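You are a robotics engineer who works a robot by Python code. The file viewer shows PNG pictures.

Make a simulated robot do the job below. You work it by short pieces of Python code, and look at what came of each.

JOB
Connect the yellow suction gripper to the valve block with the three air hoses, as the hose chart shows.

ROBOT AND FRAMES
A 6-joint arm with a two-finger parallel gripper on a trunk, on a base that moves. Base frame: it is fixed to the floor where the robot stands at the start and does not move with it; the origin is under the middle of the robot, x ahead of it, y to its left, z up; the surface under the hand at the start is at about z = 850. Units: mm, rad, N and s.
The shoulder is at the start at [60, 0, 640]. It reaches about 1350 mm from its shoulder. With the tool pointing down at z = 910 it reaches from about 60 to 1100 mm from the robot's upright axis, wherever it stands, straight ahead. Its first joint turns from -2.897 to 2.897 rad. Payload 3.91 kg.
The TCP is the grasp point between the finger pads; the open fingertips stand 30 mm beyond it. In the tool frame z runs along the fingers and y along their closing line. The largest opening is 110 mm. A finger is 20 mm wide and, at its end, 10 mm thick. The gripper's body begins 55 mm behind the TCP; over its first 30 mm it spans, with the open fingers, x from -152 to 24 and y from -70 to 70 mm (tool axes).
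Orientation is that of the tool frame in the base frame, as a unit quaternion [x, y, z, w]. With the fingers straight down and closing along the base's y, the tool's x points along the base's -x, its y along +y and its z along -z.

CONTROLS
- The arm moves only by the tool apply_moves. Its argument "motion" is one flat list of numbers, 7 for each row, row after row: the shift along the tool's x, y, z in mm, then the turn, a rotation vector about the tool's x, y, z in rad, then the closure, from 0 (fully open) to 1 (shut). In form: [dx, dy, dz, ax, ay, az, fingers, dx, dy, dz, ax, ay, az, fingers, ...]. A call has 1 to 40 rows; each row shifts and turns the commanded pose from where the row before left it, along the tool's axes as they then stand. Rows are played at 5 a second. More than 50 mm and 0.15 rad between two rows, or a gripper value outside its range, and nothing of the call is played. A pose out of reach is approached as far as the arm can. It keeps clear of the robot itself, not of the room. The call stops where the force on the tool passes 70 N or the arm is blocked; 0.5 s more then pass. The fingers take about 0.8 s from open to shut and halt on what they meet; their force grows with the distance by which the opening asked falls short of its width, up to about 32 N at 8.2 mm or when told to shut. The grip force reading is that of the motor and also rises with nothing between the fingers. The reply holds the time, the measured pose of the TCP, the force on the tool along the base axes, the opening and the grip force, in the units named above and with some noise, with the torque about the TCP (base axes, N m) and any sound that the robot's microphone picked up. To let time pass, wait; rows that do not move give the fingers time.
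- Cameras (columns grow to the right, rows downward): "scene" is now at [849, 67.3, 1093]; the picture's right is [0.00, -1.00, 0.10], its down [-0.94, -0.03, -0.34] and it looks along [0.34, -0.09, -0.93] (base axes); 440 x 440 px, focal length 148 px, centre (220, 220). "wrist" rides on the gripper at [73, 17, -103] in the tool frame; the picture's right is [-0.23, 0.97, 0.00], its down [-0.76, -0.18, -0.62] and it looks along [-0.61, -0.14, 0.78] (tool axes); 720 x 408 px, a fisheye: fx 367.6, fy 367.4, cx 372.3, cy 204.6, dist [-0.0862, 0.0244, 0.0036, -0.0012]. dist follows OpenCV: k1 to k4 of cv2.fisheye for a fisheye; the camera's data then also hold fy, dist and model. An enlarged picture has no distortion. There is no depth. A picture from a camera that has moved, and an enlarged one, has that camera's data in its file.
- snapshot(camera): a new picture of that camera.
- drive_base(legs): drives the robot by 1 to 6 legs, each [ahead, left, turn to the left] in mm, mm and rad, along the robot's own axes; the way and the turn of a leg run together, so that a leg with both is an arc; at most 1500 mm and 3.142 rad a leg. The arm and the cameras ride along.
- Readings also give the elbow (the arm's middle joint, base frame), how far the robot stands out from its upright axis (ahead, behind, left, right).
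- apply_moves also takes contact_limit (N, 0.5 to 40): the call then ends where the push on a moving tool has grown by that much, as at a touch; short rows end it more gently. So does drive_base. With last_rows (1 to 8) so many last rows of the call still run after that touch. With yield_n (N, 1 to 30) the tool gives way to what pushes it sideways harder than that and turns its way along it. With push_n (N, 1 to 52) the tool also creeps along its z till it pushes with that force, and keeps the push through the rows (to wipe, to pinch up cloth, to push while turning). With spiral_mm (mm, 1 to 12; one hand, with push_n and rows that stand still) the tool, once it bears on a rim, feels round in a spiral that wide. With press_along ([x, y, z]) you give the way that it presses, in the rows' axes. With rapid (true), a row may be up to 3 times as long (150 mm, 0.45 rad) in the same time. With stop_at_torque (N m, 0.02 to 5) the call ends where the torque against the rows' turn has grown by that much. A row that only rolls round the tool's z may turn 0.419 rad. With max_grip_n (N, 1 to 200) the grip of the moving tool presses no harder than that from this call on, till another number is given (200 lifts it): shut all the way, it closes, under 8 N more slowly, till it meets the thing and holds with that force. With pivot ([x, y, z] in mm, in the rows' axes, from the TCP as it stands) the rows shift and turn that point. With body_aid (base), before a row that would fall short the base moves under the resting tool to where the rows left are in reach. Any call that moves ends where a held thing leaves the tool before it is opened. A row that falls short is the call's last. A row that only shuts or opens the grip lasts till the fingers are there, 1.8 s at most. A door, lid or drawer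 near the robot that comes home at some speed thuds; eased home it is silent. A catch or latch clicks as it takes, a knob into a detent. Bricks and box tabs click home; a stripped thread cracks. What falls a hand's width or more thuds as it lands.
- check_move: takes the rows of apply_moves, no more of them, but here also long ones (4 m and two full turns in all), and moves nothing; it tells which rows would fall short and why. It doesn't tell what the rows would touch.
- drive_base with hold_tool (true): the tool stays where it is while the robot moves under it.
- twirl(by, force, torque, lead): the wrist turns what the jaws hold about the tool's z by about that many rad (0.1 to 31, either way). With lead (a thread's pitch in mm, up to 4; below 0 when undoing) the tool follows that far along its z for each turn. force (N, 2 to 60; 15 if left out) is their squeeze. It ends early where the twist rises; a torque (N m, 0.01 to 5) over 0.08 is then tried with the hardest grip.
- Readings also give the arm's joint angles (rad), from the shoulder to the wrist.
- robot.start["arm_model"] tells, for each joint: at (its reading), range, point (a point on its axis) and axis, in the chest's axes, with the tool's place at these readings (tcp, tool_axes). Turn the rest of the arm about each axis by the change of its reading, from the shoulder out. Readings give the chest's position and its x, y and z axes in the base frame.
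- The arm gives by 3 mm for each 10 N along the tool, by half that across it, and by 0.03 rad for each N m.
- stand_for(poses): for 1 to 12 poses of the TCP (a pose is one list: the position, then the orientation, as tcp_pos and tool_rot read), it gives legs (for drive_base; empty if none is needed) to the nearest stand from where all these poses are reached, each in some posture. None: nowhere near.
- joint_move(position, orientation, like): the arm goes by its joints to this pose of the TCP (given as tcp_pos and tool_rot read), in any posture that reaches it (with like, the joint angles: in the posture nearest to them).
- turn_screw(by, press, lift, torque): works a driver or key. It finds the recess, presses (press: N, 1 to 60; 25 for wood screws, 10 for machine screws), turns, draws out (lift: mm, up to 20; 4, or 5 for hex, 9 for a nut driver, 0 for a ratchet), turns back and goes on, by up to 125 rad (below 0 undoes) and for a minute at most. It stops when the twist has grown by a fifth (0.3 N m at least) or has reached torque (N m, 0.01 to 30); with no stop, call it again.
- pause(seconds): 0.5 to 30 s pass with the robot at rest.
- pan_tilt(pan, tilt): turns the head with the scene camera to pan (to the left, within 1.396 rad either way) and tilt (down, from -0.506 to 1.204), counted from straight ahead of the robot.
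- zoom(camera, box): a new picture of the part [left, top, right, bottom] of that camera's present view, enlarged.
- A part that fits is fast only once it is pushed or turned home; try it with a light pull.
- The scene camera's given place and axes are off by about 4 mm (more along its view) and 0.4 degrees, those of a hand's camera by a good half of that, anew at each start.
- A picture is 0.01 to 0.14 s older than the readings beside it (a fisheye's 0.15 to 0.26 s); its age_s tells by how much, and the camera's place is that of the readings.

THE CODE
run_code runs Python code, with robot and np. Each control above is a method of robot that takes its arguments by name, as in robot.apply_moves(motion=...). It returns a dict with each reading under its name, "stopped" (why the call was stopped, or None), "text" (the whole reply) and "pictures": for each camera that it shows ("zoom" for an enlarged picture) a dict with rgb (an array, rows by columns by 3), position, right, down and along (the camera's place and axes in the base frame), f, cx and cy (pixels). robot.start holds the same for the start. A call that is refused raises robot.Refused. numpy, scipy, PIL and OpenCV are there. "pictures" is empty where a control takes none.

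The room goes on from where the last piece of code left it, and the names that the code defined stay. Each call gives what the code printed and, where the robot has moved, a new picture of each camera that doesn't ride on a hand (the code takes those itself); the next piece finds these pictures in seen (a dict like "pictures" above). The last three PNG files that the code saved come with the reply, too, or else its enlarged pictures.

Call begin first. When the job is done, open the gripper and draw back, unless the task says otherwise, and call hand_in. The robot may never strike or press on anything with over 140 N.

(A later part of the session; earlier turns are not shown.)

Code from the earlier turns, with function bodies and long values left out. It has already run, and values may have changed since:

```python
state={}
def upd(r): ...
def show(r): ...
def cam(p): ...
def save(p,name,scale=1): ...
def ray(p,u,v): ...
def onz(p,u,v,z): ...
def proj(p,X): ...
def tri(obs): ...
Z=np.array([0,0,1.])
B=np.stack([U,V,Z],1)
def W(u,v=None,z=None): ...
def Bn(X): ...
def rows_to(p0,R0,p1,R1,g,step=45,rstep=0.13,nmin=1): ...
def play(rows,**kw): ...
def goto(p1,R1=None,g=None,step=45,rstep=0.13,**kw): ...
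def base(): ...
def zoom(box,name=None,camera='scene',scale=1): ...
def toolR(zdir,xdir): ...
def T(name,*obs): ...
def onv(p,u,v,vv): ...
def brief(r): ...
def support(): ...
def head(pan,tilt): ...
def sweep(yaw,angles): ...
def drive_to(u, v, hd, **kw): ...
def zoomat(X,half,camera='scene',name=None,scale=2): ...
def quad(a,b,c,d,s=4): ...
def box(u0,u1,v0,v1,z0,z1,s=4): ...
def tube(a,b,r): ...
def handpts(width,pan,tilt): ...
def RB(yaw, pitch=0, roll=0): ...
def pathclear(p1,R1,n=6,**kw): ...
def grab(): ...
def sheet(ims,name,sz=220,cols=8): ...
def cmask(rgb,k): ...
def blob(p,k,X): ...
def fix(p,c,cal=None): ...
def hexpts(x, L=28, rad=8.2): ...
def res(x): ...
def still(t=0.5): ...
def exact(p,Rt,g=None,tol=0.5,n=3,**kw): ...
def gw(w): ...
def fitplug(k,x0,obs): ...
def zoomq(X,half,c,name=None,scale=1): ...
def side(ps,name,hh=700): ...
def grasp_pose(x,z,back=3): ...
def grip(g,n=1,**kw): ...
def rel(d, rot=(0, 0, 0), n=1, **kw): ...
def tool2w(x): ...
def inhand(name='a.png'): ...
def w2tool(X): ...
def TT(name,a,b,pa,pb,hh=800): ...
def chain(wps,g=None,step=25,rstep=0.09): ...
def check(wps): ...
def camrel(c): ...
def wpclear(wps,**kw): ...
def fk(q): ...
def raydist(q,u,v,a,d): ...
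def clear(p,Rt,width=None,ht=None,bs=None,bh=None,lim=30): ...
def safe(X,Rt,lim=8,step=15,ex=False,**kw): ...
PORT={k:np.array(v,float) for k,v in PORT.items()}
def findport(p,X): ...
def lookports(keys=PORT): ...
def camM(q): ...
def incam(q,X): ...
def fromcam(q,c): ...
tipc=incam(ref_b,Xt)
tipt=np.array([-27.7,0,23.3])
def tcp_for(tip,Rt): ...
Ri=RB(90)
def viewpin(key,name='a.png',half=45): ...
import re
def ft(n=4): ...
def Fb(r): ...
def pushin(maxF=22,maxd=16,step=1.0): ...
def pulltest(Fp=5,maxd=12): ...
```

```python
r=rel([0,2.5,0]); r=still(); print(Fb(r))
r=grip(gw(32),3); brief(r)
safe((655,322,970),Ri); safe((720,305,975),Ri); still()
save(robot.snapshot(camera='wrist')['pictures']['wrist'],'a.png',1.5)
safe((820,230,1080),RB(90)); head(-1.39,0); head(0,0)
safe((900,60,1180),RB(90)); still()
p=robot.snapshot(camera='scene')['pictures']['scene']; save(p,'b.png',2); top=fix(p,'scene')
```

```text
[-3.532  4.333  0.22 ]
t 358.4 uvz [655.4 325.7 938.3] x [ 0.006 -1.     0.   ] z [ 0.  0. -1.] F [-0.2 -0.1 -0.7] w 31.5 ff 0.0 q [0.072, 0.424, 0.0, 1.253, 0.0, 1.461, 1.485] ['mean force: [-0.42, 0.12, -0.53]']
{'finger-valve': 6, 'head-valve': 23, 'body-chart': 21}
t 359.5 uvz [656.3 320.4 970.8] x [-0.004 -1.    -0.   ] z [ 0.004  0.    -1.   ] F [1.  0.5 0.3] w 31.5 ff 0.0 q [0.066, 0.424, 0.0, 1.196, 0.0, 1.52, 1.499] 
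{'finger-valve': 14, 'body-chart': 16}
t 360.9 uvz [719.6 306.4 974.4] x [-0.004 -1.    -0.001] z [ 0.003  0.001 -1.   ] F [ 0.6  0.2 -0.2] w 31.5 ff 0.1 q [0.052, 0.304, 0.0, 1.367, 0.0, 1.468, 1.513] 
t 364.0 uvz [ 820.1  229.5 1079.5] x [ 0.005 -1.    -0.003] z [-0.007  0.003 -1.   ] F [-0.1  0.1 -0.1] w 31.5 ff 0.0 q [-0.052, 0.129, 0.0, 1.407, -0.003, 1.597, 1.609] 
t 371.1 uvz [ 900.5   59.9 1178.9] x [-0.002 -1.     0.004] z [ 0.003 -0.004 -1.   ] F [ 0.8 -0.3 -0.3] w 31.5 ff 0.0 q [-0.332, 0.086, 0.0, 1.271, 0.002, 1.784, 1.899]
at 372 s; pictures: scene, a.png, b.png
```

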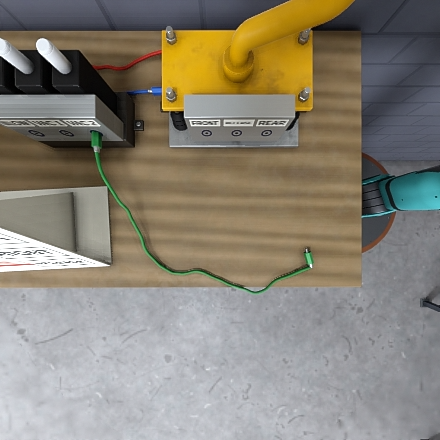

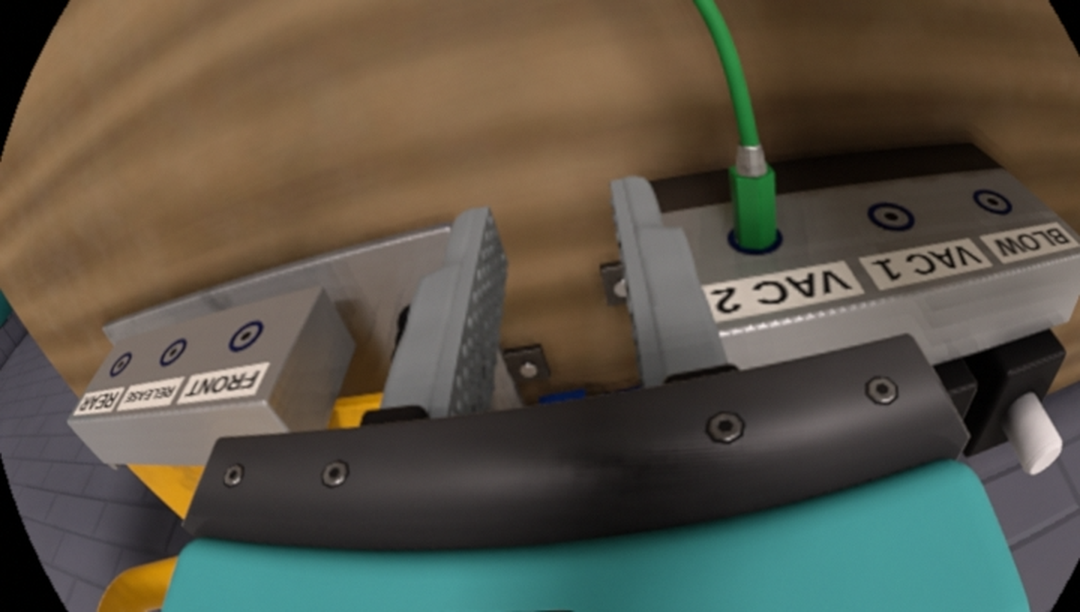

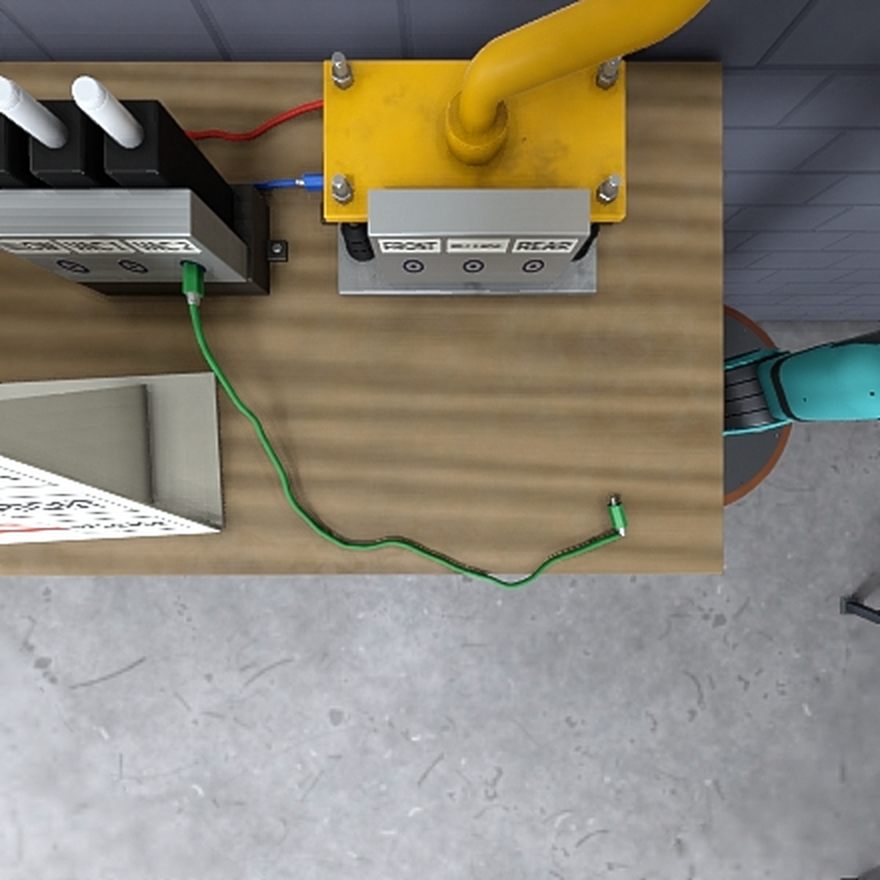

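```python
c=Bn(onz(top,617/2,516/2,857)); t_=Bn(onz(top,613/2,496/2,857)); print(c,t_)
yw=np.degrees(np.arctan2(*(t_-c)[1::-1])); print(yw)
head(0,0.5)
safe((c[0],c[1],1000),RB(yw)); safe((c[0],c[1],950),RB(yw),g=gw(45)); still()
a_=zoomq(W(c),60,'scene'); b_=zoomq(W(c),90,'wrist'); side([a_,b_],'a.png',800)
```

```text
[1114.727   77.205  857.   ] [1109.947  101.218  857.   ]
101.25800158184839
t 377.3 uvz [1114.8   78.  1002. ] x [ 0.199 -0.98  -0.002] z [ 0.001  0.002 -1.   ] F [ 0.1 -0.6  0.1] w 31.5 ff 0.0 q [-0.456, -0.298, 0.0, 1.977, -0.003, 1.463, 1.82] 
t 378.5 uvz [1115.    78.3  949.8] x [ 0.199 -0.98  -0.001] z [ 0.003  0.001 -1.   ] F [0.1 1.  0.2] w 44.5 ff 0.0 q [-0.457, -0.291, 0.0, 2.066, -0.002, 1.368, 1.822]
at 379 s; pictures: scene, a.png
```

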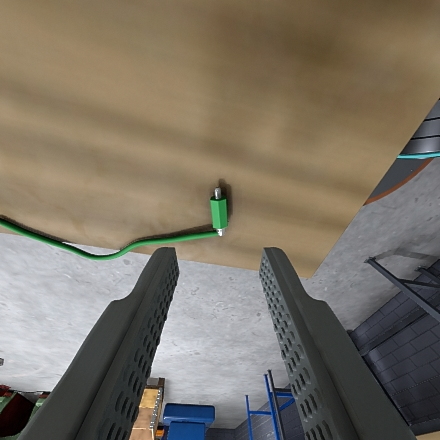

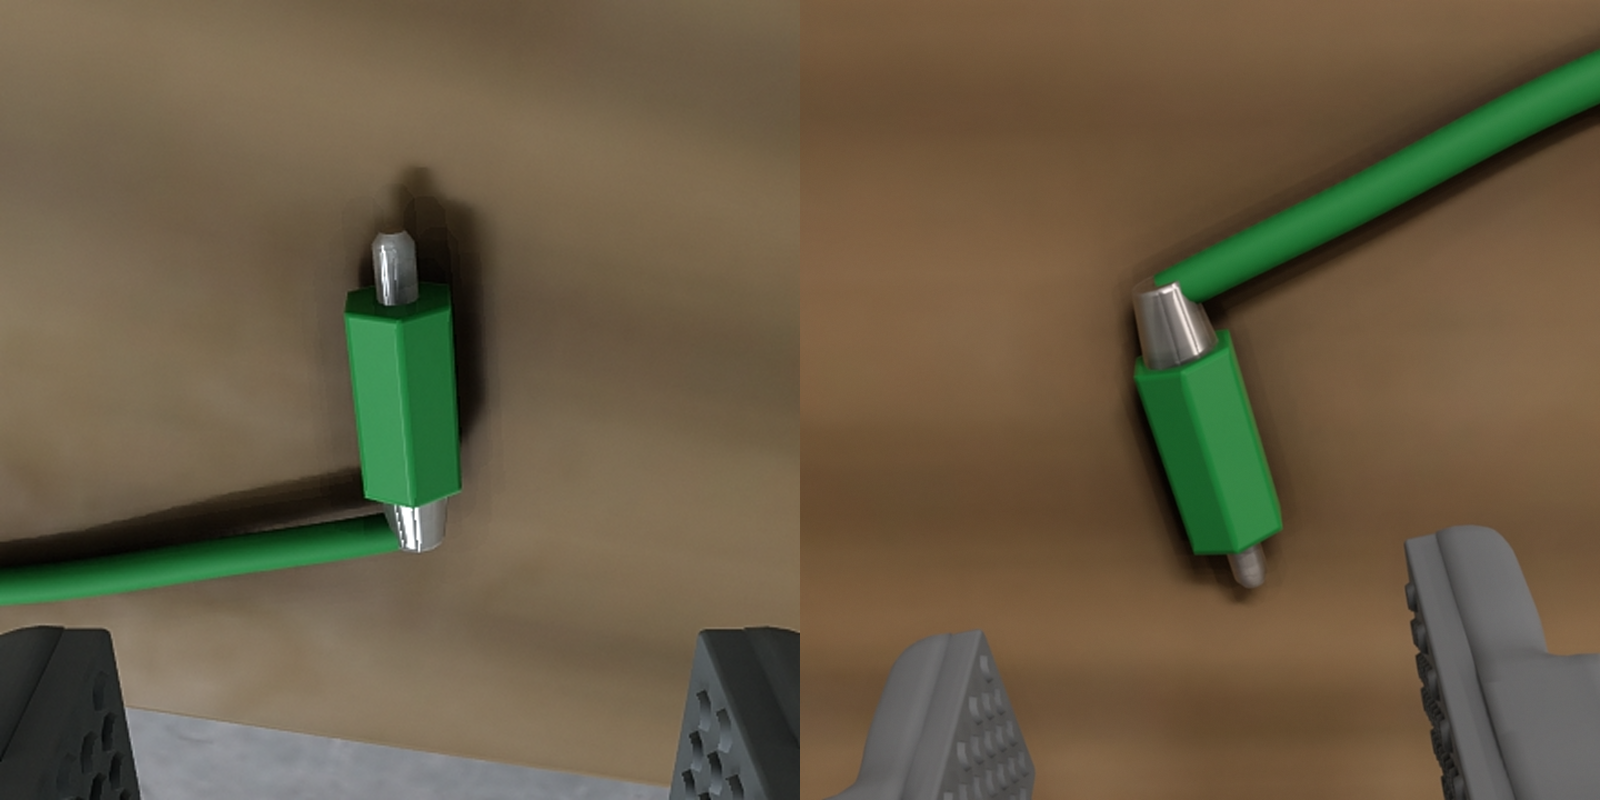

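```python
def locate(k,c,yw):
    still(); a=zoomq(W(c),60,'scene'); b=zoomq(W(c),90,'wrist'); best=None
    for ro in (0,np.pi/6):
        x,e=fitplug(k,np.r_[c,np.radians(yw),0,ro],[('scene',a),('wrist',b)])
        if best is None or e.sum()<best[1].sum(): best=(x,e)
    print('plug',best[0][:3],np.degrees(best[0][3:]),best[1]); return best[0],a,b
def pick(k,x):
    p_,R_=grasp_pose(x,915); exact(p_,R_,gw(36),step=15)
    x,a,b=locate(k,x[:3],np.degrees(x[3]))
    p_,R_=grasp_pose(x,887); r=exact(p_,R_,step=10); brief(r)
    r=goto(p_-Z*14,R_,step=1,contact_limit=3); brief(r)
    zc=state['p'][2]
    if zc>884 or not r['stopped']: raise Exception('odd touch')
    rel([0,0,1.0]); grip(gw(22)); r=grip(1.0,3); brief(r)
    rel([0,0,30],n=3); r=still(); brief(r)
x,a_,b_=locate('g',c,yw)
pick('g',x)
a_,b_=inhand()
```

```text
plug [1114.399   77.292  855.295] [103.25   -2.857   4.867] [0.808 0.8  ]
plug [1114.988   77.92   856.439] [104.112   0.198   0.37 ] [0.386 0.482]
t 389.4 uvz [1116.    74.9  887.8] x [ 0.241 -0.97   0.   ] z [ 0.  0. -1.] F [0.2 0.2 0.1] w 35.4 ff 0.1 q [-0.463, -0.271, 0.0, 2.164, 0.0, 1.248, 1.782] 
STOPPED stopped in row 11: the force on the tool changed by as much as was asked; the commanded pose now lies on the row's line, as far along as the tool got
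t 392.1 uvz [1116.2   74.6  880.1] x [ 0.241 -0.97   0.   ] z [ 0.  0. -1.] F [ 0.8 -0.1 -0.3] w 35.4 ff 0.0 q [-0.463, -0.269, 0.0, 2.176, 0.0, 1.234, 1.784] ["stopped in row 11: the force on the tool changed by as much as was asked; the commanded pose now lies on the row's line, as far along as the tool got"]
t 394.1 uvz [1116.1   74.6  882. ] x [ 0.248 -0.969  0.002] z [ 0.006  0.    -1.   ] F [ 0.4 -1.  -0.1] w 14.4 ff 32.0 q [-0.463, -0.269, 0.0, 2.175, 0.0, 1.237, 1.775] ['mean force: [-0.17, 0.15, -0.03]']
t 395.7 uvz [1117.    74.   911.1] x [ 0.248 -0.969  0.002] z [ 0.006  0.    -1.   ] F [ 0.1 -0.4 -0.6] w 14.3 ff 31.9 q [-0.466, -0.279, 0.0, 2.128, 0.0, 1.297, 1.778] ['mean force: [-0.31, 0.47, -0.23]']
at 396 s; pictures: scene, a.png
```

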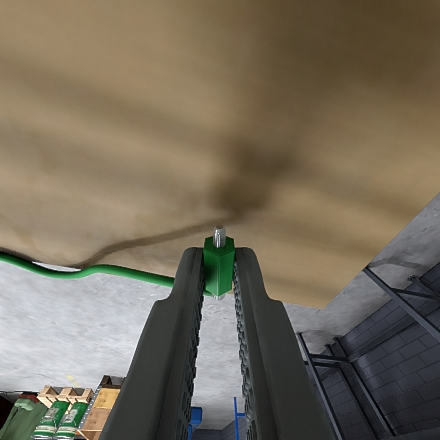

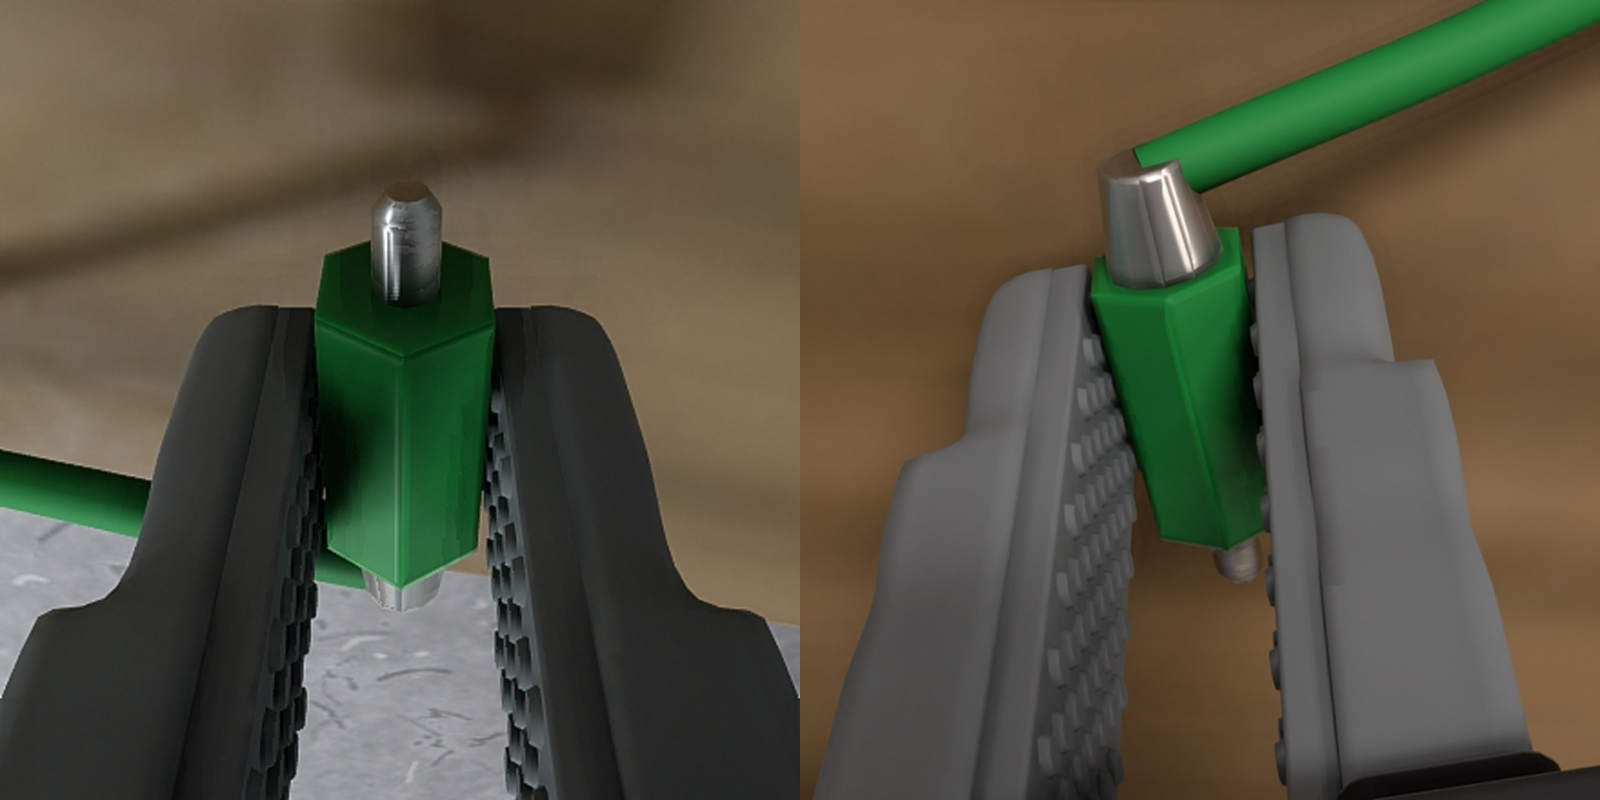

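```python
def settip(a,b,pa,pb,hh=800):
    global tipc,tipt
    ub,vb=(pb[0]-hh)*720/hh,pb[1]*720/hh
    X,e=tri([(a,pa[0]*440/hh,pa[1]*440/hh),(b,ub,vb)]); o,d=ray(b,ub,vb); X=o+d*((X-o)@d)
    tipc=incam(b,X); t=w2tool(X); print('tip',t,tipc,e); tipt=np.array([t[0],0,t[2]])
TT('ridge front',a_,b_,(404,356),(1226,550)); TT('ridge rear',a_,b_,(401,587),(1165,301))
settip(a_,b_,(406,191),(1239,573))
head(0,0);head(1.39,0);head(1.39,0.8)
safe((1030,170,950),RB(95)); safe((900,280,945),Ri)
safe(tcp_for(PORT['FRONT']+[0,-6,0],Ri),Ri,ex=True)
z,tip=viewpin('FRONT')
```

```text
ridge front [-16.475  -0.186  15.914] [0.27, 0.27]
ridge rear [11.403  0.203 16.774] [0.29, 0.29]
tip [-25.821  -0.277  23.681] [  4.73    1.131 161.764] [0.14, 0.14]
t 403.0 uvz [1029.3  171.5  949.2] x [ 0.084 -0.996 -0.006] z [-0.011  0.005 -1.   ] F [ 0.1 -0.1 -0.6] w 14.3 ff 32.2 q [-0.199, -0.206, 0.0, 1.995, -0.005, 1.344, 1.679] 
t 406.0 uvz [900.4 279.1 947.4] x [ 0.002 -1.    -0.002] z [ 0.005  0.002 -1.   ] F [0.  0.3 0. ] w 14.3 ff 32.1 q [0.026, 0.002, 0.0, 1.796, 0.0, 1.346, 1.532] 
{'finger-grip': 20, 'body-grip': 28}
t 410.6 uvz [875.7 311.3 936.1] x [ 0.002 -1.    -0.002] z [ 0.001  0.002 -1.   ] F [ 1.  -0.6 -0.6] w 14.3 ff 32.3 q [0.079, 0.045, 0.0, 1.765, 0.0, 1.328, 1.48] 
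tip [876.385 338.419 913.236]
at 411 s; pictures: scene, a.png
```

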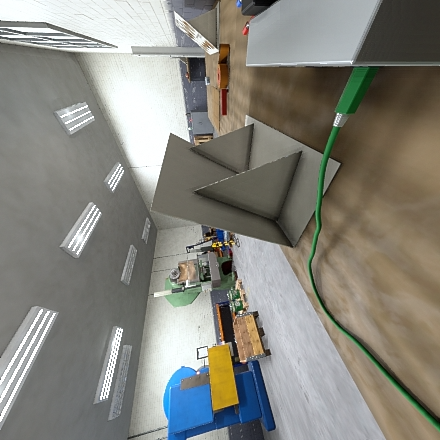

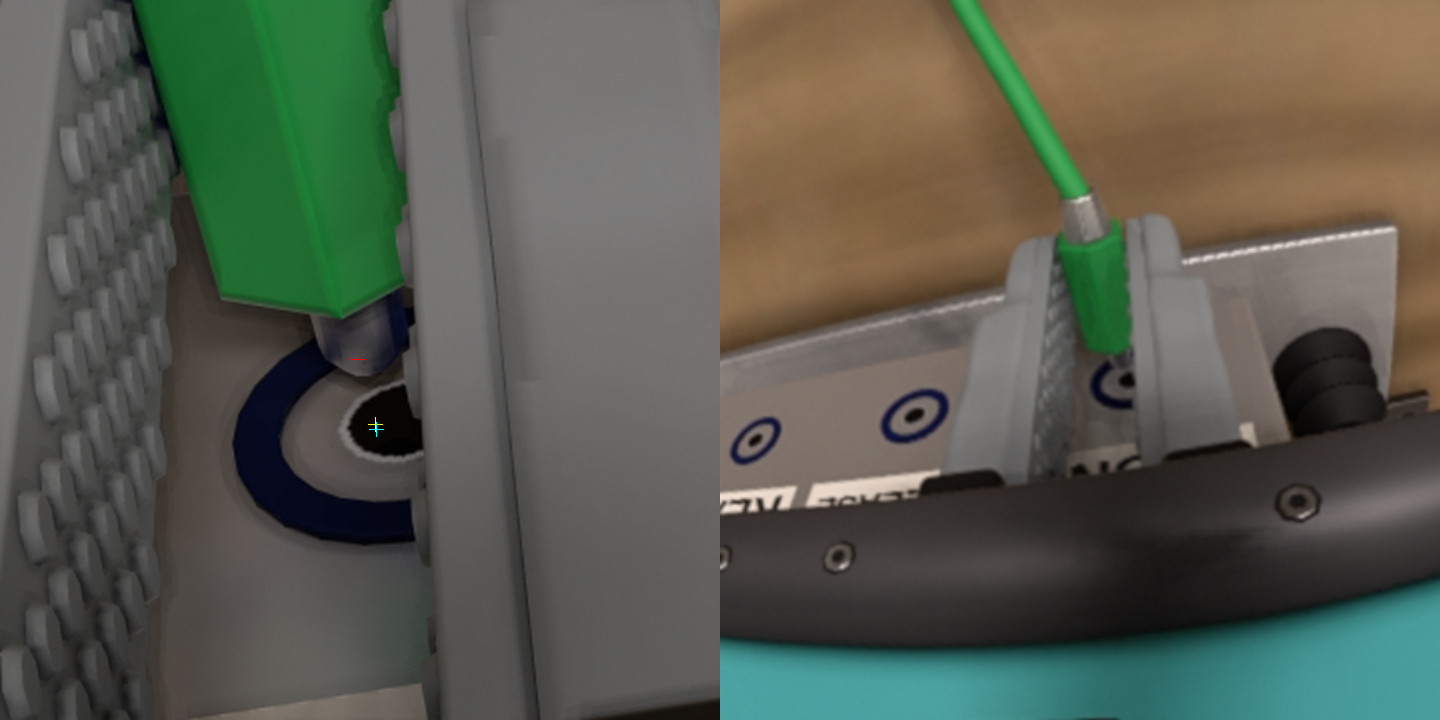

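```python
def correct(z,tip,key,u,v,adv=3):
    hole=onv(z,u,v,PORT[key][1]); d=hole-tip; print('offset',d); d[1]=adv
    r=rel(d,n=2,contact_limit=4); brief(r); return viewpin(key)
z,tip=correct(z,tip,'FRONT',404,420)
```

```text
offset [-1.794  5.281  0.068]
t 412.0 uvz [874.8 315.8 937.3] x [ 0.005 -1.     0.001] z [ 0.002 -0.001 -1.   ] F [ 0.4 -0.2 -0.1] w 14.3 ff 32.2 q [0.084, 0.049, 0.0, 1.763, 0.002, 1.328, 1.475] 
tip [877.178 341.562 912.939]
at 412 s; pictures: scene, a.png
```

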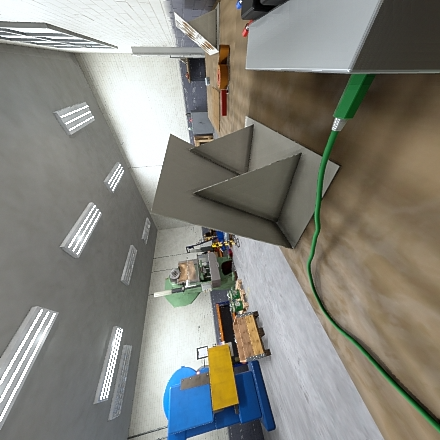

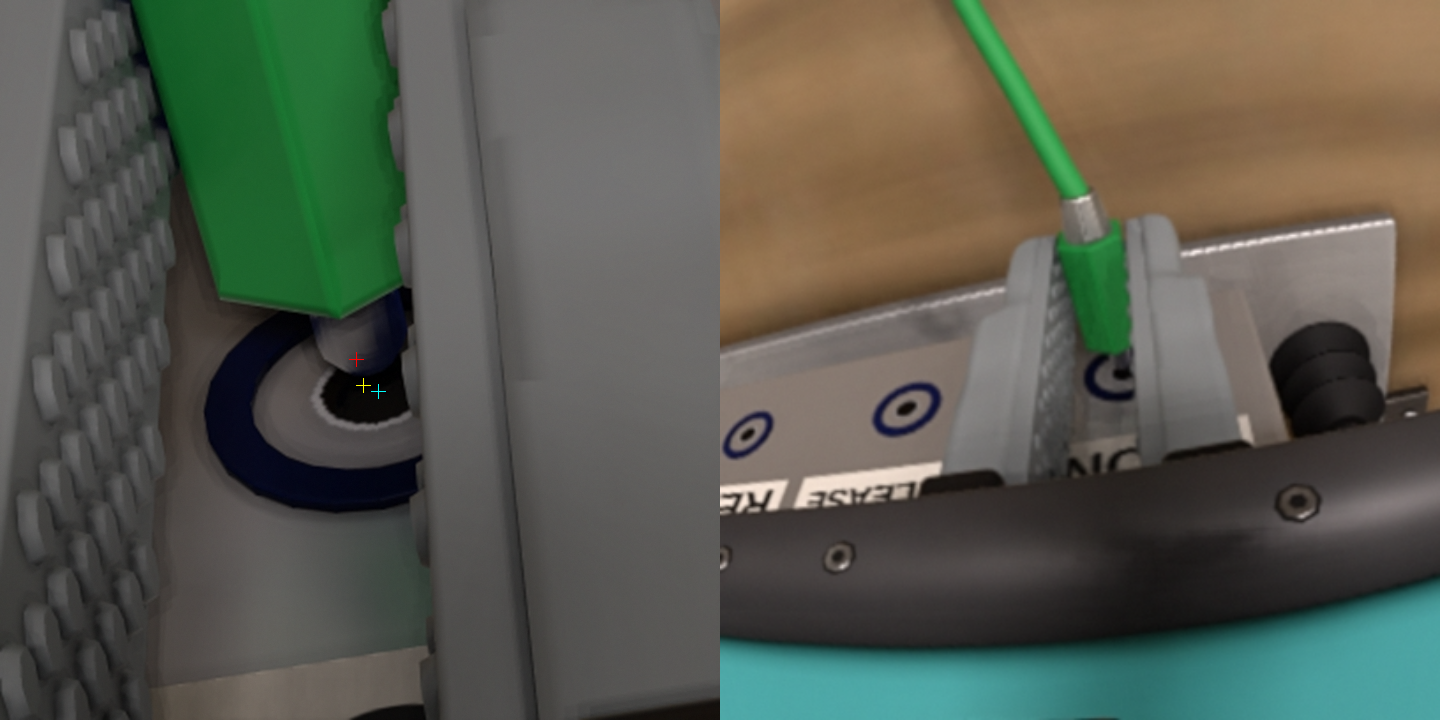

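```python
def pushhome(maxd=26,maxF=24):
    tot=0; snap=False; F=Fb(still()); log=[]
    while tot<maxd:
        d=np.array([np.clip(F[0]*0.1,-.5,.5),1.0,np.clip(F[2]*0.15,-.5,.5)])
        r=rel(d); ex=[l for l in r['text'].split('\n') if 'heard' in l]
        r=still(); F=Fb(r); tot+=1; ex+=[l for l in r['text'].split('\n') if 'heard' in l]
        snap|=bool(ex); print(tot,np.round(Bn(state['p']),1),np.round(F,1),ex)
        if snap and -F[1]>14.5: return True
        if -F[1]>maxF or abs(F[0])>12 or abs(F[2])>12: break
    return snap
rel([-0.7,0,0])
ok=pushhome(); print(ok)
if ok: print(pulltest(4.5,14))
z,tip=viewpin('FRONT')
```

```text
1 [874.6 316.8 937.5] [ 1.9 -1.8  2. ] []
2 [875.8 317.  938.1] [ 3.9 -2.4  1.6] []
3 [874.8 318.7 938.2] [ 1.5 -1.9  1.1] []
4 [875.1 319.3 937.9] [-0.1 -4.   1.2] []
5 [875.1 320.  938. ] [-0.4 -4.7  1.2] []
6 [874.3 320.  938.4] [ 0.3 -5.7  0.8] []
7 [874.5 321.2 936.9] [ 0.2 -8.5 -1.4] []
8 [874.5 321.6 936.9] [-0.7 -9.7  0.3] []
9 [874.6 321.7 936.9] [ -0.4 -10.3   0.2] []
10 [874.3 321.7 937.9] [ -0.6 -11.8   0.8] []
11 [875.  324.5 938. ] [-1.  -9.7  0.5] []
12 [875.  324.7 938. ] [ -0.4 -10.2  -1.7] []
13 [874.5 325.1 938.1] [ -0.8 -10.1   1.1] ['heard: snap']
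14 [875.  325.2 938.9] [  2.8 -11.9   1.1] []
15 [875.  325.4 939.1] [  0.1 -15.2  -1.2] []
True
pull 1 [875.  325.3 939. ] [  2.4 -13.7   0.8] []
pull 2 [875.  325.2 939. ] [ -0.4 -10.2   0.7] []
pull 3 [875.  325.2 938.9] [-0.7 -7.5  1. ] []
pull 4 [875.  325.1 938.9] [-0.8 -4.8  0.5] []
pull 5 [875.  325.1 938.9] [ 0.1 -1.4 -1.9] []
pull 6 [875.1 324.9 938.8] [-0.6  2.7 -0.6] []
pull 7 [875.1 324.9 938.7] [-0.5  5.3 -0. ] []
True
tip [875.214 351.627 915.638]
at 434 s; pictures: scene, a.png
```

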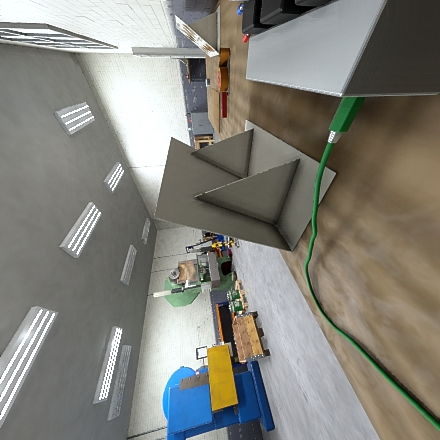

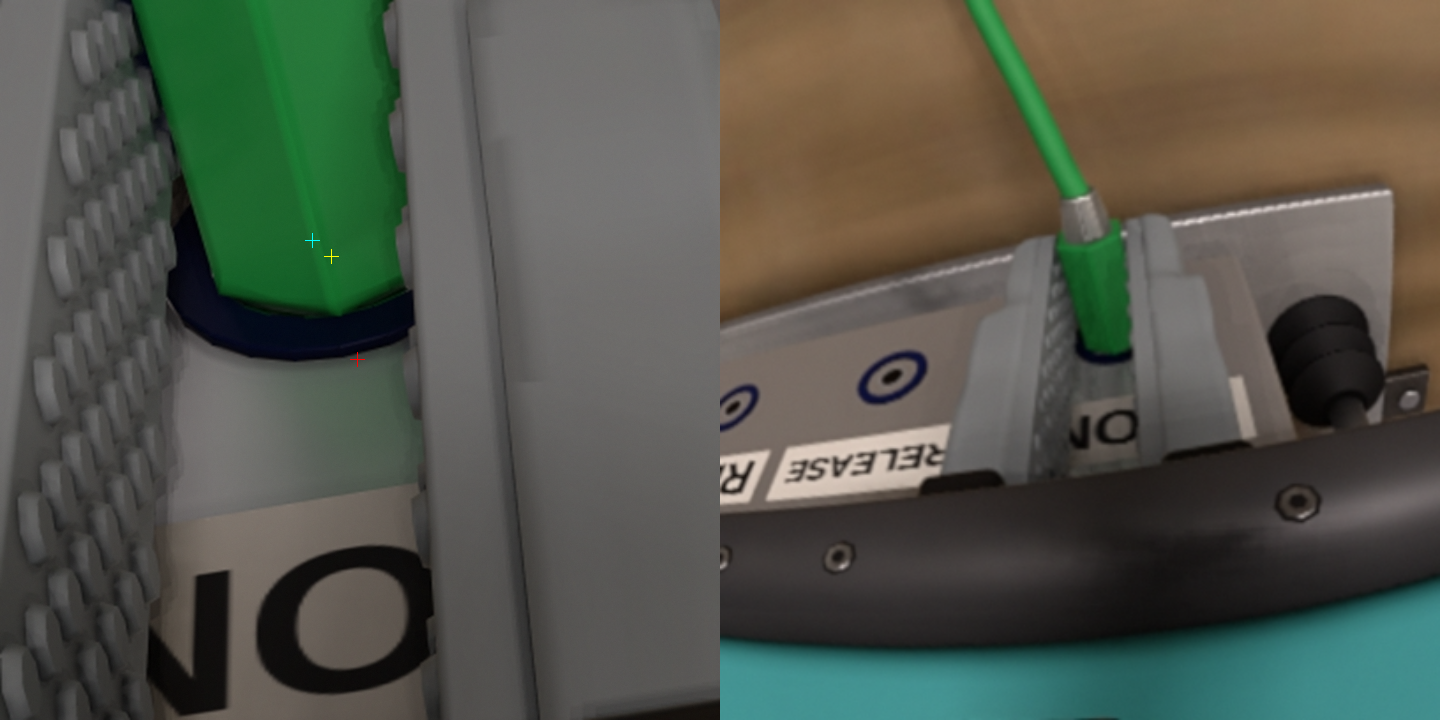

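```python
r=rel([0,2,0]); r=grip(gw(32),3); brief(r)
safe((875,320,975),Ri); safe((870,240,1080),Ri); head(1.39,0); head(0,0)
safe((850,90,1200),Ri); still()
p=robot.snapshot(camera='scene')['pictures']['scene']; save(p,'a.png',2)
def RBr(roll): return RB(90,0,roll)
print(B.T@RBr(15).as_matrix()[:,2])
def score(key,roll,bs,ht):
    Rt=RBr(roll); out={}
    bh=np.arctan2(315-bs[1],PORT[key][0]-bs[0])
    for dv in (-7,9):
        p_=W(PORT[key]+[0,dv,0])-Rt.apply([-27,0,23.5])
        for k,v in clear(p_,Rt,14,ht,bs,bh,40).items():
            if not k.startswith('finger'): out[k]=min(v,out.get(k,99))
    return out
for key in ('VAC1','BLOW'):
    for roll in (0,10,15,20):
        sgn=1 if (B.T@RBr(15).as_matrix()[:,2])[0]<0 else -1
        for bs in [(1551,258),(1540,150),(900,-230),(1000,-230),(1100,-310),(1200,-330),(1350,-300)]:
            o=score(key,sgn*roll,np.array(bs,float),(-1.39,0.8)); print(key,roll,bs,o)
```

```text
t 436.1 uvz [875.9 326.4 937.8] x [ 0.005 -1.    -0.004] z [ 0.002  0.004 -1.   ] F [ 0.7 -0.2  0.3] w 31.3 ff 0.0 q [0.098, 0.049, 0.0, 1.759, -0.002, 1.33, 1.461] ['mean force: [0.44, 0.58, 0.22]']
{'finger-grip': 6}
t 437.2 uvz [874.3 319.1 975.2] x [-0.004 -1.     0.007] z [ 0.001 -0.007 -1.   ] F [-0.3 -0.6  0.3] w 31.3 ff 0.1 q [0.091, 0.042, 0.0, 1.698, 0.007, 1.4, 1.475] 
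{'finger-grip': 25}
t 439.5 uvz [ 869.   240.9 1079.7] x [-0.002 -1.    -0.008] z [ 0.002  0.008 -1.   ] F [-0.5 -0.4  0.2] w 31.3 ff 0.1 q [-0.04, 0.047, 0.0, 1.503, -0.007, 1.59, 1.606] 
t 446.8 uvz [ 852.1   88.4 1200.6] x [ 0.005 -1.     0.   ] z [-0.004 -0.    -1.   ] F [-0.4 -0.   0.5] w 31.3 ff 0.1 q [-0.269, 0.166, 0.0, 1.131, 0.0, 1.836, 1.829] 
[ 0.259  0.    -0.966]
VAC1 0 (1551, 258) {'body-chart': 23, 'body-valve': 26, 'head-valve': 10, 'wrist-chart': 39, 'upper-bench': 39}
VAC1 0 (1540, 150) {'body-chart': 23, 'body-valve': 26, 'head-valve': 10, 'wrist-chart': 39, 'upper-bench': 30}
VAC1 0 (900, -230) {'body-chart': 23, 'body-valve': 26, 'head-valve': 10, 'wrist-chart': 39, 'fore-chart': 3}
VAC1 0 (1000, -230) {'body-chart': 23, 'body-valve': 26, 'head-valve': 10, 'wrist-chart': 39, 'fore-chart': 8}
VAC1 0 (1100, -310) {'body-chart': 23, 'body-valve': 26, 'head-valve': 10, 'wrist-chart': 39, 'fore-chart': 6}
VAC1 0 (1200, -330) {'body-chart': 23, 'body-valve': 26, 'head-valve': 10, 'wrist-chart': 39, 'fore-chart': 7}
VAC1 0 (1350, -300) {'body-chart': 23, 'body-valve': 26, 'head-valve': 10, 'wrist-chart': 39, 'fore-chart': 12}
VAC1 10 (1551, 258) {'body-chart': 27, 'body-valve': 13, 'head-valve': 2, 'wrist-chart': 37}
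VAC1 10 (1540, 150) {'body-chart': 27, 'body-valve': 13, 'head-valve': 2, 'wrist-chart': 37}
VAC1 10 (900, -230) {'body-chart': 27, 'body-valve': 13, 'head-valve': 2, 'wrist-chart': 37, 'fore-chart': 15}
VAC1 10 (1000, -230) {'body-chart': 27, 'body-valve': 13, 'head-valve': 2, 'wrist-chart': 37, 'fore-chart': 22}
VAC1 10 (1100, -310) {'body-chart': 27, 'body-valve': 13, 'head-valve': 2, 'wrist-chart': 37, 'fore-chart': 24}
VAC1 10 (1200, -330) {'body-chart': 27, 'body-valve': 13, 'head-valve': 2, 'wrist-chart': 37, 'fore-chart': 27}
VAC1 10 (1350, -300) {'body-chart': 27, 'body-valve': 13, 'head-valve': 2, 'wrist-chart': 37, 'fore-chart': 34}
VAC1 15 (1551, 258) {'body-chart': 26, 'body-valve': 5, 'head-valve': 1, 'wrist-chart': 39}
VAC1 15 (1540, 150) {'body-chart': 26, 'body-valve': 5, 'head-valve': 1, 'wrist-chart': 39}
VAC1 15 (900, -230) {'body-chart': 26, 'body-valve': 5, 'head-valve': 1, 'wrist-chart': 39, 'fore-chart': 24}
VAC1 15 (1000, -230) {'body-chart': 26, 'body-valve': 5, 'head-valve': 1, 'wrist-chart': 39, 'fore-chart': 32}
VAC1 15 (1100, -310) {'body-chart': 26, 'body-valve': 5, 'head-valve': 1, 'wrist-chart': 39, 'fore-chart': 35}
VAC1 15 (1200, -330) {'body-chart': 26, 'body-valve': 5, 'head-valve': 1, 'wrist-chart': 39, 'fore-chart': 38}
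VAC1 15 (1350, -300) {'body-chart': 26, 'body-valve': 5, 'head-valve': 1, 'wrist-chart': 39}
VAC1 20 (1551, 258) {'body-chart': 26, 'body-valve': 1, 'head-valve': 2}
VAC1 20 (1540, 150) {'body-chart': 26, 'body-valve': 1, 'head-valve': 2}
VAC1 20 (900, -230) {'body-chart': 26, 'body-valve': 1, 'head-valve': 2, 'fore-chart': 35}
VAC1 20 (1000, -230) {'body-chart': 26, 'body-valve': 1, 'head-valve': 2}
VAC1 20 (1100, -310) {'body-chart': 26, 'body-valve': 1, 'head-valve': 2}
VAC1 20 (1200, -330) {'body-chart': 26, 'body-valve': 1, 'head-valve': 2}
VAC1 20 (1350, -300) {'body-chart': 26, 'body-valve': 1, 'head-valve': 2}
BLOW 0 (1551, 258) {'body-chart': 24, 'body-valve': 26, 'head-valve': 10, 'upper-bench': -6}
BLOW 0 (1540, 150) {'body-chart': 24, 'body-valve': 26, 'head-valve': 10, 'fore-chart': 37, 'upper-bench': -13}
BLOW 0 (900, -230) {'body-chart': 24, 'body-valve': 26, 'head-valve': 10, 'fore-chart': 4}
BLOW 0 (1000, -230) {'body-chart': 24, 'body-valve': 26, 'head-valve': 10, 'fore-chart': 4}
BLOW 0 (1100, -310) {'body-chart': 24, 'body-valve': 26, 'head-valve': 10, 'fore-chart': -3}
BLOW 0 (1200, -330) {'body-chart': 24, 'body-valve': 26, 'head-valve': 10, 'fore-chart': -12}
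BLOW 0 (1350, -300) {'body-chart': 24, 'body-valve': 26, 'head-valve': 10, 'fore-chart': -21}
BLOW 10 (1551, 258) {'body-chart': 23, 'body-valve': 13, 'head-valve': 2, 'wrist-chart': 40, 'upper-bench': 25}
BLOW 10 (1540, 150) {'body-chart': 23, 'body-valve': 13, 'head-valve': 2, 'wrist-chart': 40, 'upper-bench': 17}
BLOW 10 (900, -230) {'body-chart': 23, 'body-valve': 13, 'head-valve': 2, 'wrist-chart': 40, 'fore-chart': 0}
BLOW 10 (1000, -230) {'body-chart': 23, 'body-valve': 13, 'head-valve': 2, 'wrist-chart': 40, 'fore-chart': 2}
BLOW 10 (1100, -310) {'body-chart': 23, 'body-valve': 13, 'head-valve': 2, 'wrist-chart': 40, 'fore-chart': -3}
BLOW 10 (1200, -330) {'body-chart': 23, 'body-valve': 13, 'head-valve': 2, 'wrist-chart': 40, 'fore-chart': -4}
BLOW 10 (1350, -300) {'body-chart': 23, 'body-valve': 13, 'head-valve': 2, 'wrist-chart': 40, 'fore-chart': 0}
BLOW 15 (1551, 258) {'body-chart': 23, 'body-valve': 6, 'head-valve': 1, 'wrist-chart': 38, 'upper-bench': 39}
BLOW 15 (1540, 150) {'body-chart': 23, 'body-valve': 6, 'head-valve': 1, 'wrist-chart': 38, 'upper-bench': 30}
BLOW 15 (900, -230) {'body-chart': 23, 'body-valve': 6, 'head-valve': 1, 'wrist-chart': 38, 'fore-chart': -3}
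BLOW 15 (1000, -230) {'body-chart': 23, 'body-valve': 6, 'head-valve': 1, 'wrist-chart': 38, 'fore-chart': 2}
BLOW 15 (1100, -310) {'body-chart': 23, 'body-valve': 6, 'head-valve': 1, 'wrist-chart': 38, 'fore-chart': 1}
BLOW 15 (1200, -330) {'body-chart': 23, 'body-valve': 6, 'head-valve': 1, 'wrist-chart': 38, 'fore-chart': 2}
BLOW 15 (1350, -300) {'body-chart': 23, 'body-valve': 6, 'head-valve': 1, 'wrist-chart': 38, 'fore-chart': 9}
BLOW 20 (1551, 258) {'body-chart': 24, 'body-valve': 2, 'head-valve': 2, 'wrist-chart': 37}
BLOW 20 (1540, 150) {'body-chart': 24, 'body-valve': 2, 'head-valve': 2, 'wrist-chart': 37}
BLOW 20 (900, -230) {'body-chart': 24, 'body-valve': 2, 'head-valve': 2, 'wrist-chart': 37, 'fore-chart': -2}
BLOW 20 (1000, -230) {'body-chart': 24, 'body-valve': 2, 'head-valve': 2, 'wrist-chart': 37, 'fore-chart': 6}
BLOW 20 (1100, -310) {'body-chart': 24, 'body-valve': 2, 'head-valve': 2, 'wrist-chart': 37, 'fore-chart': 7}
BLOW 20 (1200, -330) {'body-chart': 24, 'body-valve': 2, 'head-valve': 2, 'wrist-chart': 37, 'fore-chart': 11}
BLOW 20 (1350, -300) {'body-chart': 24, 'body-valve': 2, 'head-valve': 2, 'wrist-chart': 37, 'fore-chart': 19}
at 447 s; pictures: scene, a.png
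```

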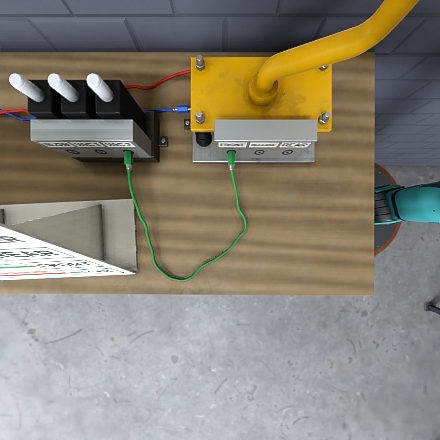

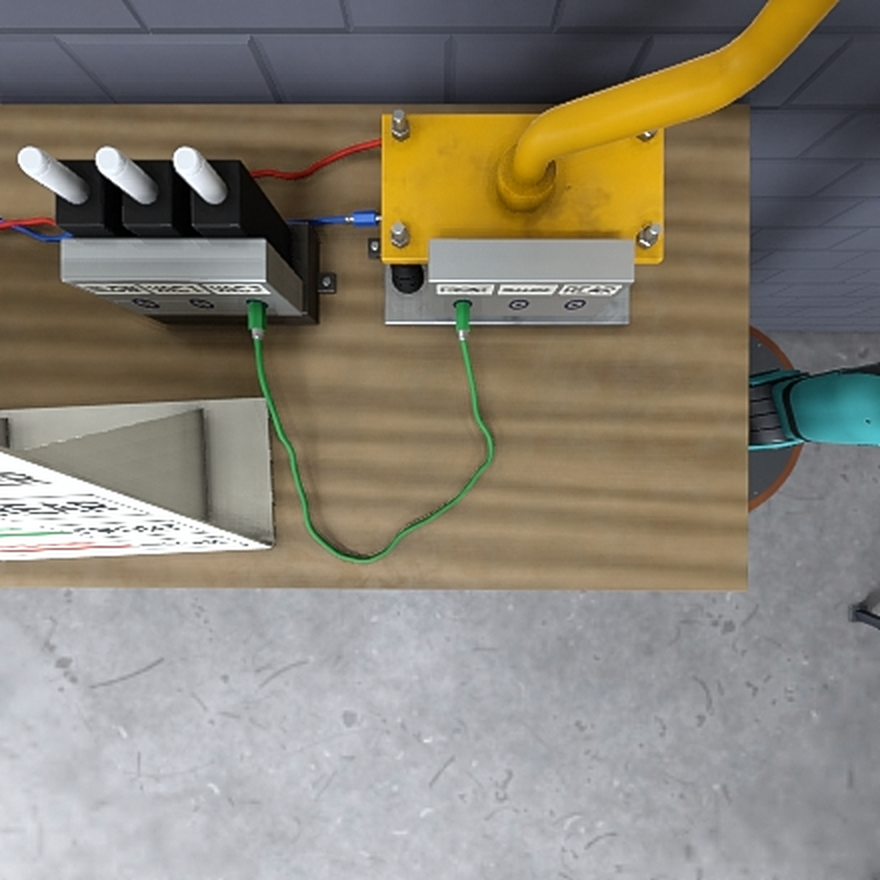

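```python
def tuckarm():
    b=base(); h=np.array([np.cos(b[2]),np.sin(b[2]),0])
    X=np.array([b[0],b[1],1250])+h*400
    Xm=Bn(X); Xm[1]=min(Xm[1],Bn(state['p'])[1]+100) if False else Xm[1]
    return safe(Xm,toolR(-Z,-h),step=30)
safe((1000,150,1250),RB(150),step=30); tuckarm()
drive_to(1620,-640,np.pi/2)
drive_to(20,-640,np.pi/2)
r=drive_to(20,-380,None); brief(r)
safe((120,330,1150),RB(90),step=30); still()
p=robot.snapshot(camera='scene')['pictures']['scene']; save(p,'a.png',2); top=fix(p,'scene')
```

```text
t 450.8 uvz [1000.3  151.1 1250.4] x [ 0.864 -0.503  0.003] z [ 0.002 -0.002 -1.   ] F [ 0.5 -0.4  0.4] w 31.3 ff 0.0 q [-0.225, -0.077, 0.0, 1.314, 0.0, 1.906, 0.742] 
t 453.0 uvz [1150.6  262.3 1249.4] x [ 1.    -0.008  0.001] z [ 0.001 -0.004 -1.   ] F [-0.5 -0.4  0.6] w 31.3 ff 0.1 q [0.003, -0.337, 0.0, 1.538, 0.003, 1.941, -0.005] 
base [1624.9 -635.1] 90.3 None
base [  33.1 -634.2] 90.1 None
base [  14.7 -383.2] 90.2 None
t 472.0 uvz [  19.5   18.6 1248.8] x [ 0.005 -1.     0.001] z [-0.003 -0.001 -1.   ] F [-0.5  1.1  0.1] w 31.3 ff 0.1 q [0.003, -0.337, 0.0, 1.536, 0.002, 1.941, -0.003] 
t 475.2 uvz [ 119.4  328.4 1152.3] x [ 0.005 -1.     0.002] z [-0.005 -0.002 -1.   ] F [-0.2 -0.6  0.9] w 31.3 ff 0.0 q [0.155, 0.134, 0.0, 1.265, 0.003, 1.74, -0.157]
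at 476 s; pictures: scene, a.png
```

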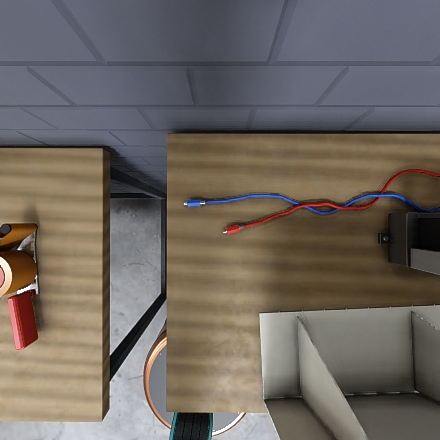

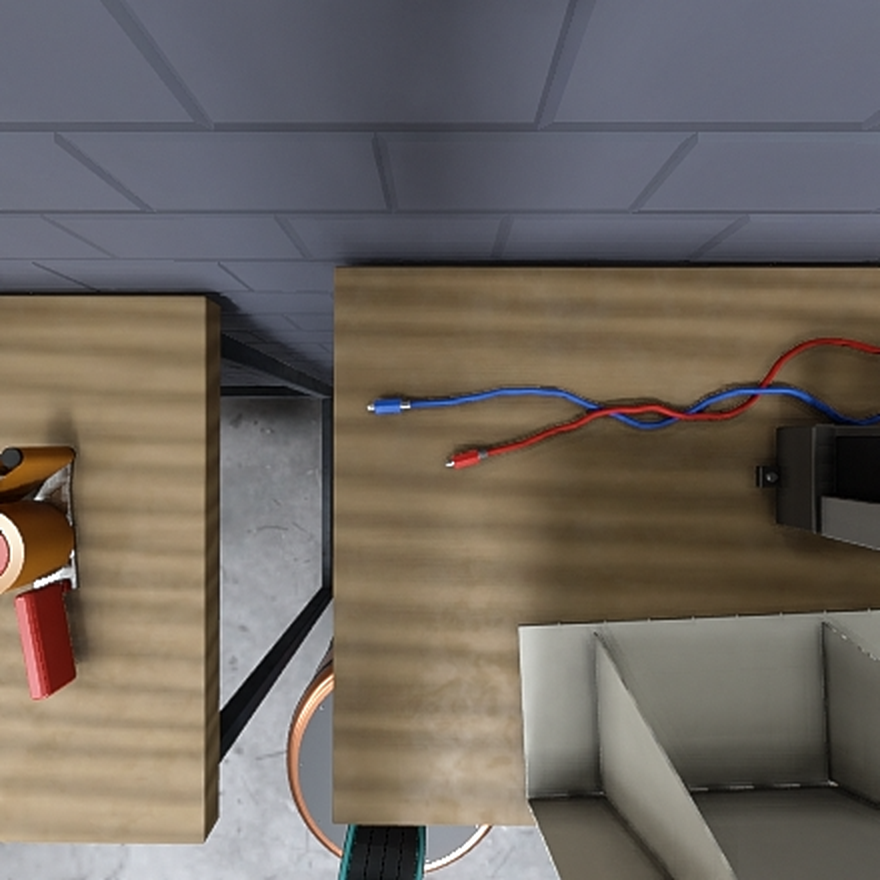

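```python
c=Bn(onz(top,387/2,407/2,857)); print(c)
safe((80,420,1080),RB(150),step=30); head(0,0.5)
safe((c[0],c[1],950),RB(184),step=25,g=gw(45))
x,a_,b_=locate('b',c,184)
pick('b',x)
a_,b_=inhand()
```

```text
[ 63.206 473.14  857.   ]
t 479.6 uvz [  81.   422.6 1080. ] x [ 0.863 -0.505  0.007] z [ 0.004 -0.006 -1.   ] F [ 0.4 -0.   0.7] w 31.3 ff 0.1 q [0.082, 0.272, 0.0, 1.222, -0.005, 1.649, -1.122] 
t 483.3 uvz [ 64.4 473.9 950. ] x [0.997 0.071 0.001] z [ 0.001  0.003 -1.   ] F [1.4 0.5 0.2] w 44.5 ff 0.1 q [0.056, 0.351, 0.0, 1.342, 0.0, 1.442, -1.698] 
plug [ 64.033 474.068 858.237] [184.598   0.574  60.625] [0.247 0.275]
plug [ 64.403 474.104 857.101] [184.752   0.473   0.724] [0.216 0.218]
t 492.8 uvz [ 69.7 474.3 887.1] x [0.997 0.077 0.   ] z [ 0.  0. -1.] F [-0.6 -0.6 -0.3] w 35.5 ff 0.1 q [0.063, 0.361, 0.0, 1.442, 0.0, 1.333, -1.712] 
STOPPED stopped in row 11: the force on the tool changed by as much as was asked; the commanded pose now lies on the row's line, as far along as the tool got
t 495.6 uvz [ 66.6 474.  880.2] x [ 0.996  0.09  -0.003] z [-0.003  0.001 -1.   ] F [-0.4 -0.6  1.7] w 35.5 ff 0.1 q [0.061, 0.365, 0.0, 1.452, 0.0, 1.321, -1.719] ["stopped in row 11: the force on the tool changed by as much as was asked; the commanded pose now lies on the row's line, as far along as the tool got"]
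t 497.5 uvz [ 65.6 473.6 881.3] x [ 0.996  0.087 -0.001] z [-0.    -0.004 -1.   ] F [-0.1  0.   0.6] w 14.4 ff 32.1 q [0.061, 0.365, 0.0, 1.449, 0.0, 1.326, -1.719] ['mean force: [-0.03, 0.01, 0.63]']
t 499.1 uvz [ 65.3 474.8 911.6] x [ 0.996  0.087 -0.001] z [-0.    -0.004 -1.   ] F [ 0.4  0.  -0.3] w 14.3 ff 32.0 q [0.059, 0.358, 0.0, 1.403, 0.0, 1.379, -1.717] ['mean force: [-0.02, 0.13, -0.26]']
at 499 s; pictures: scene, a.png
```

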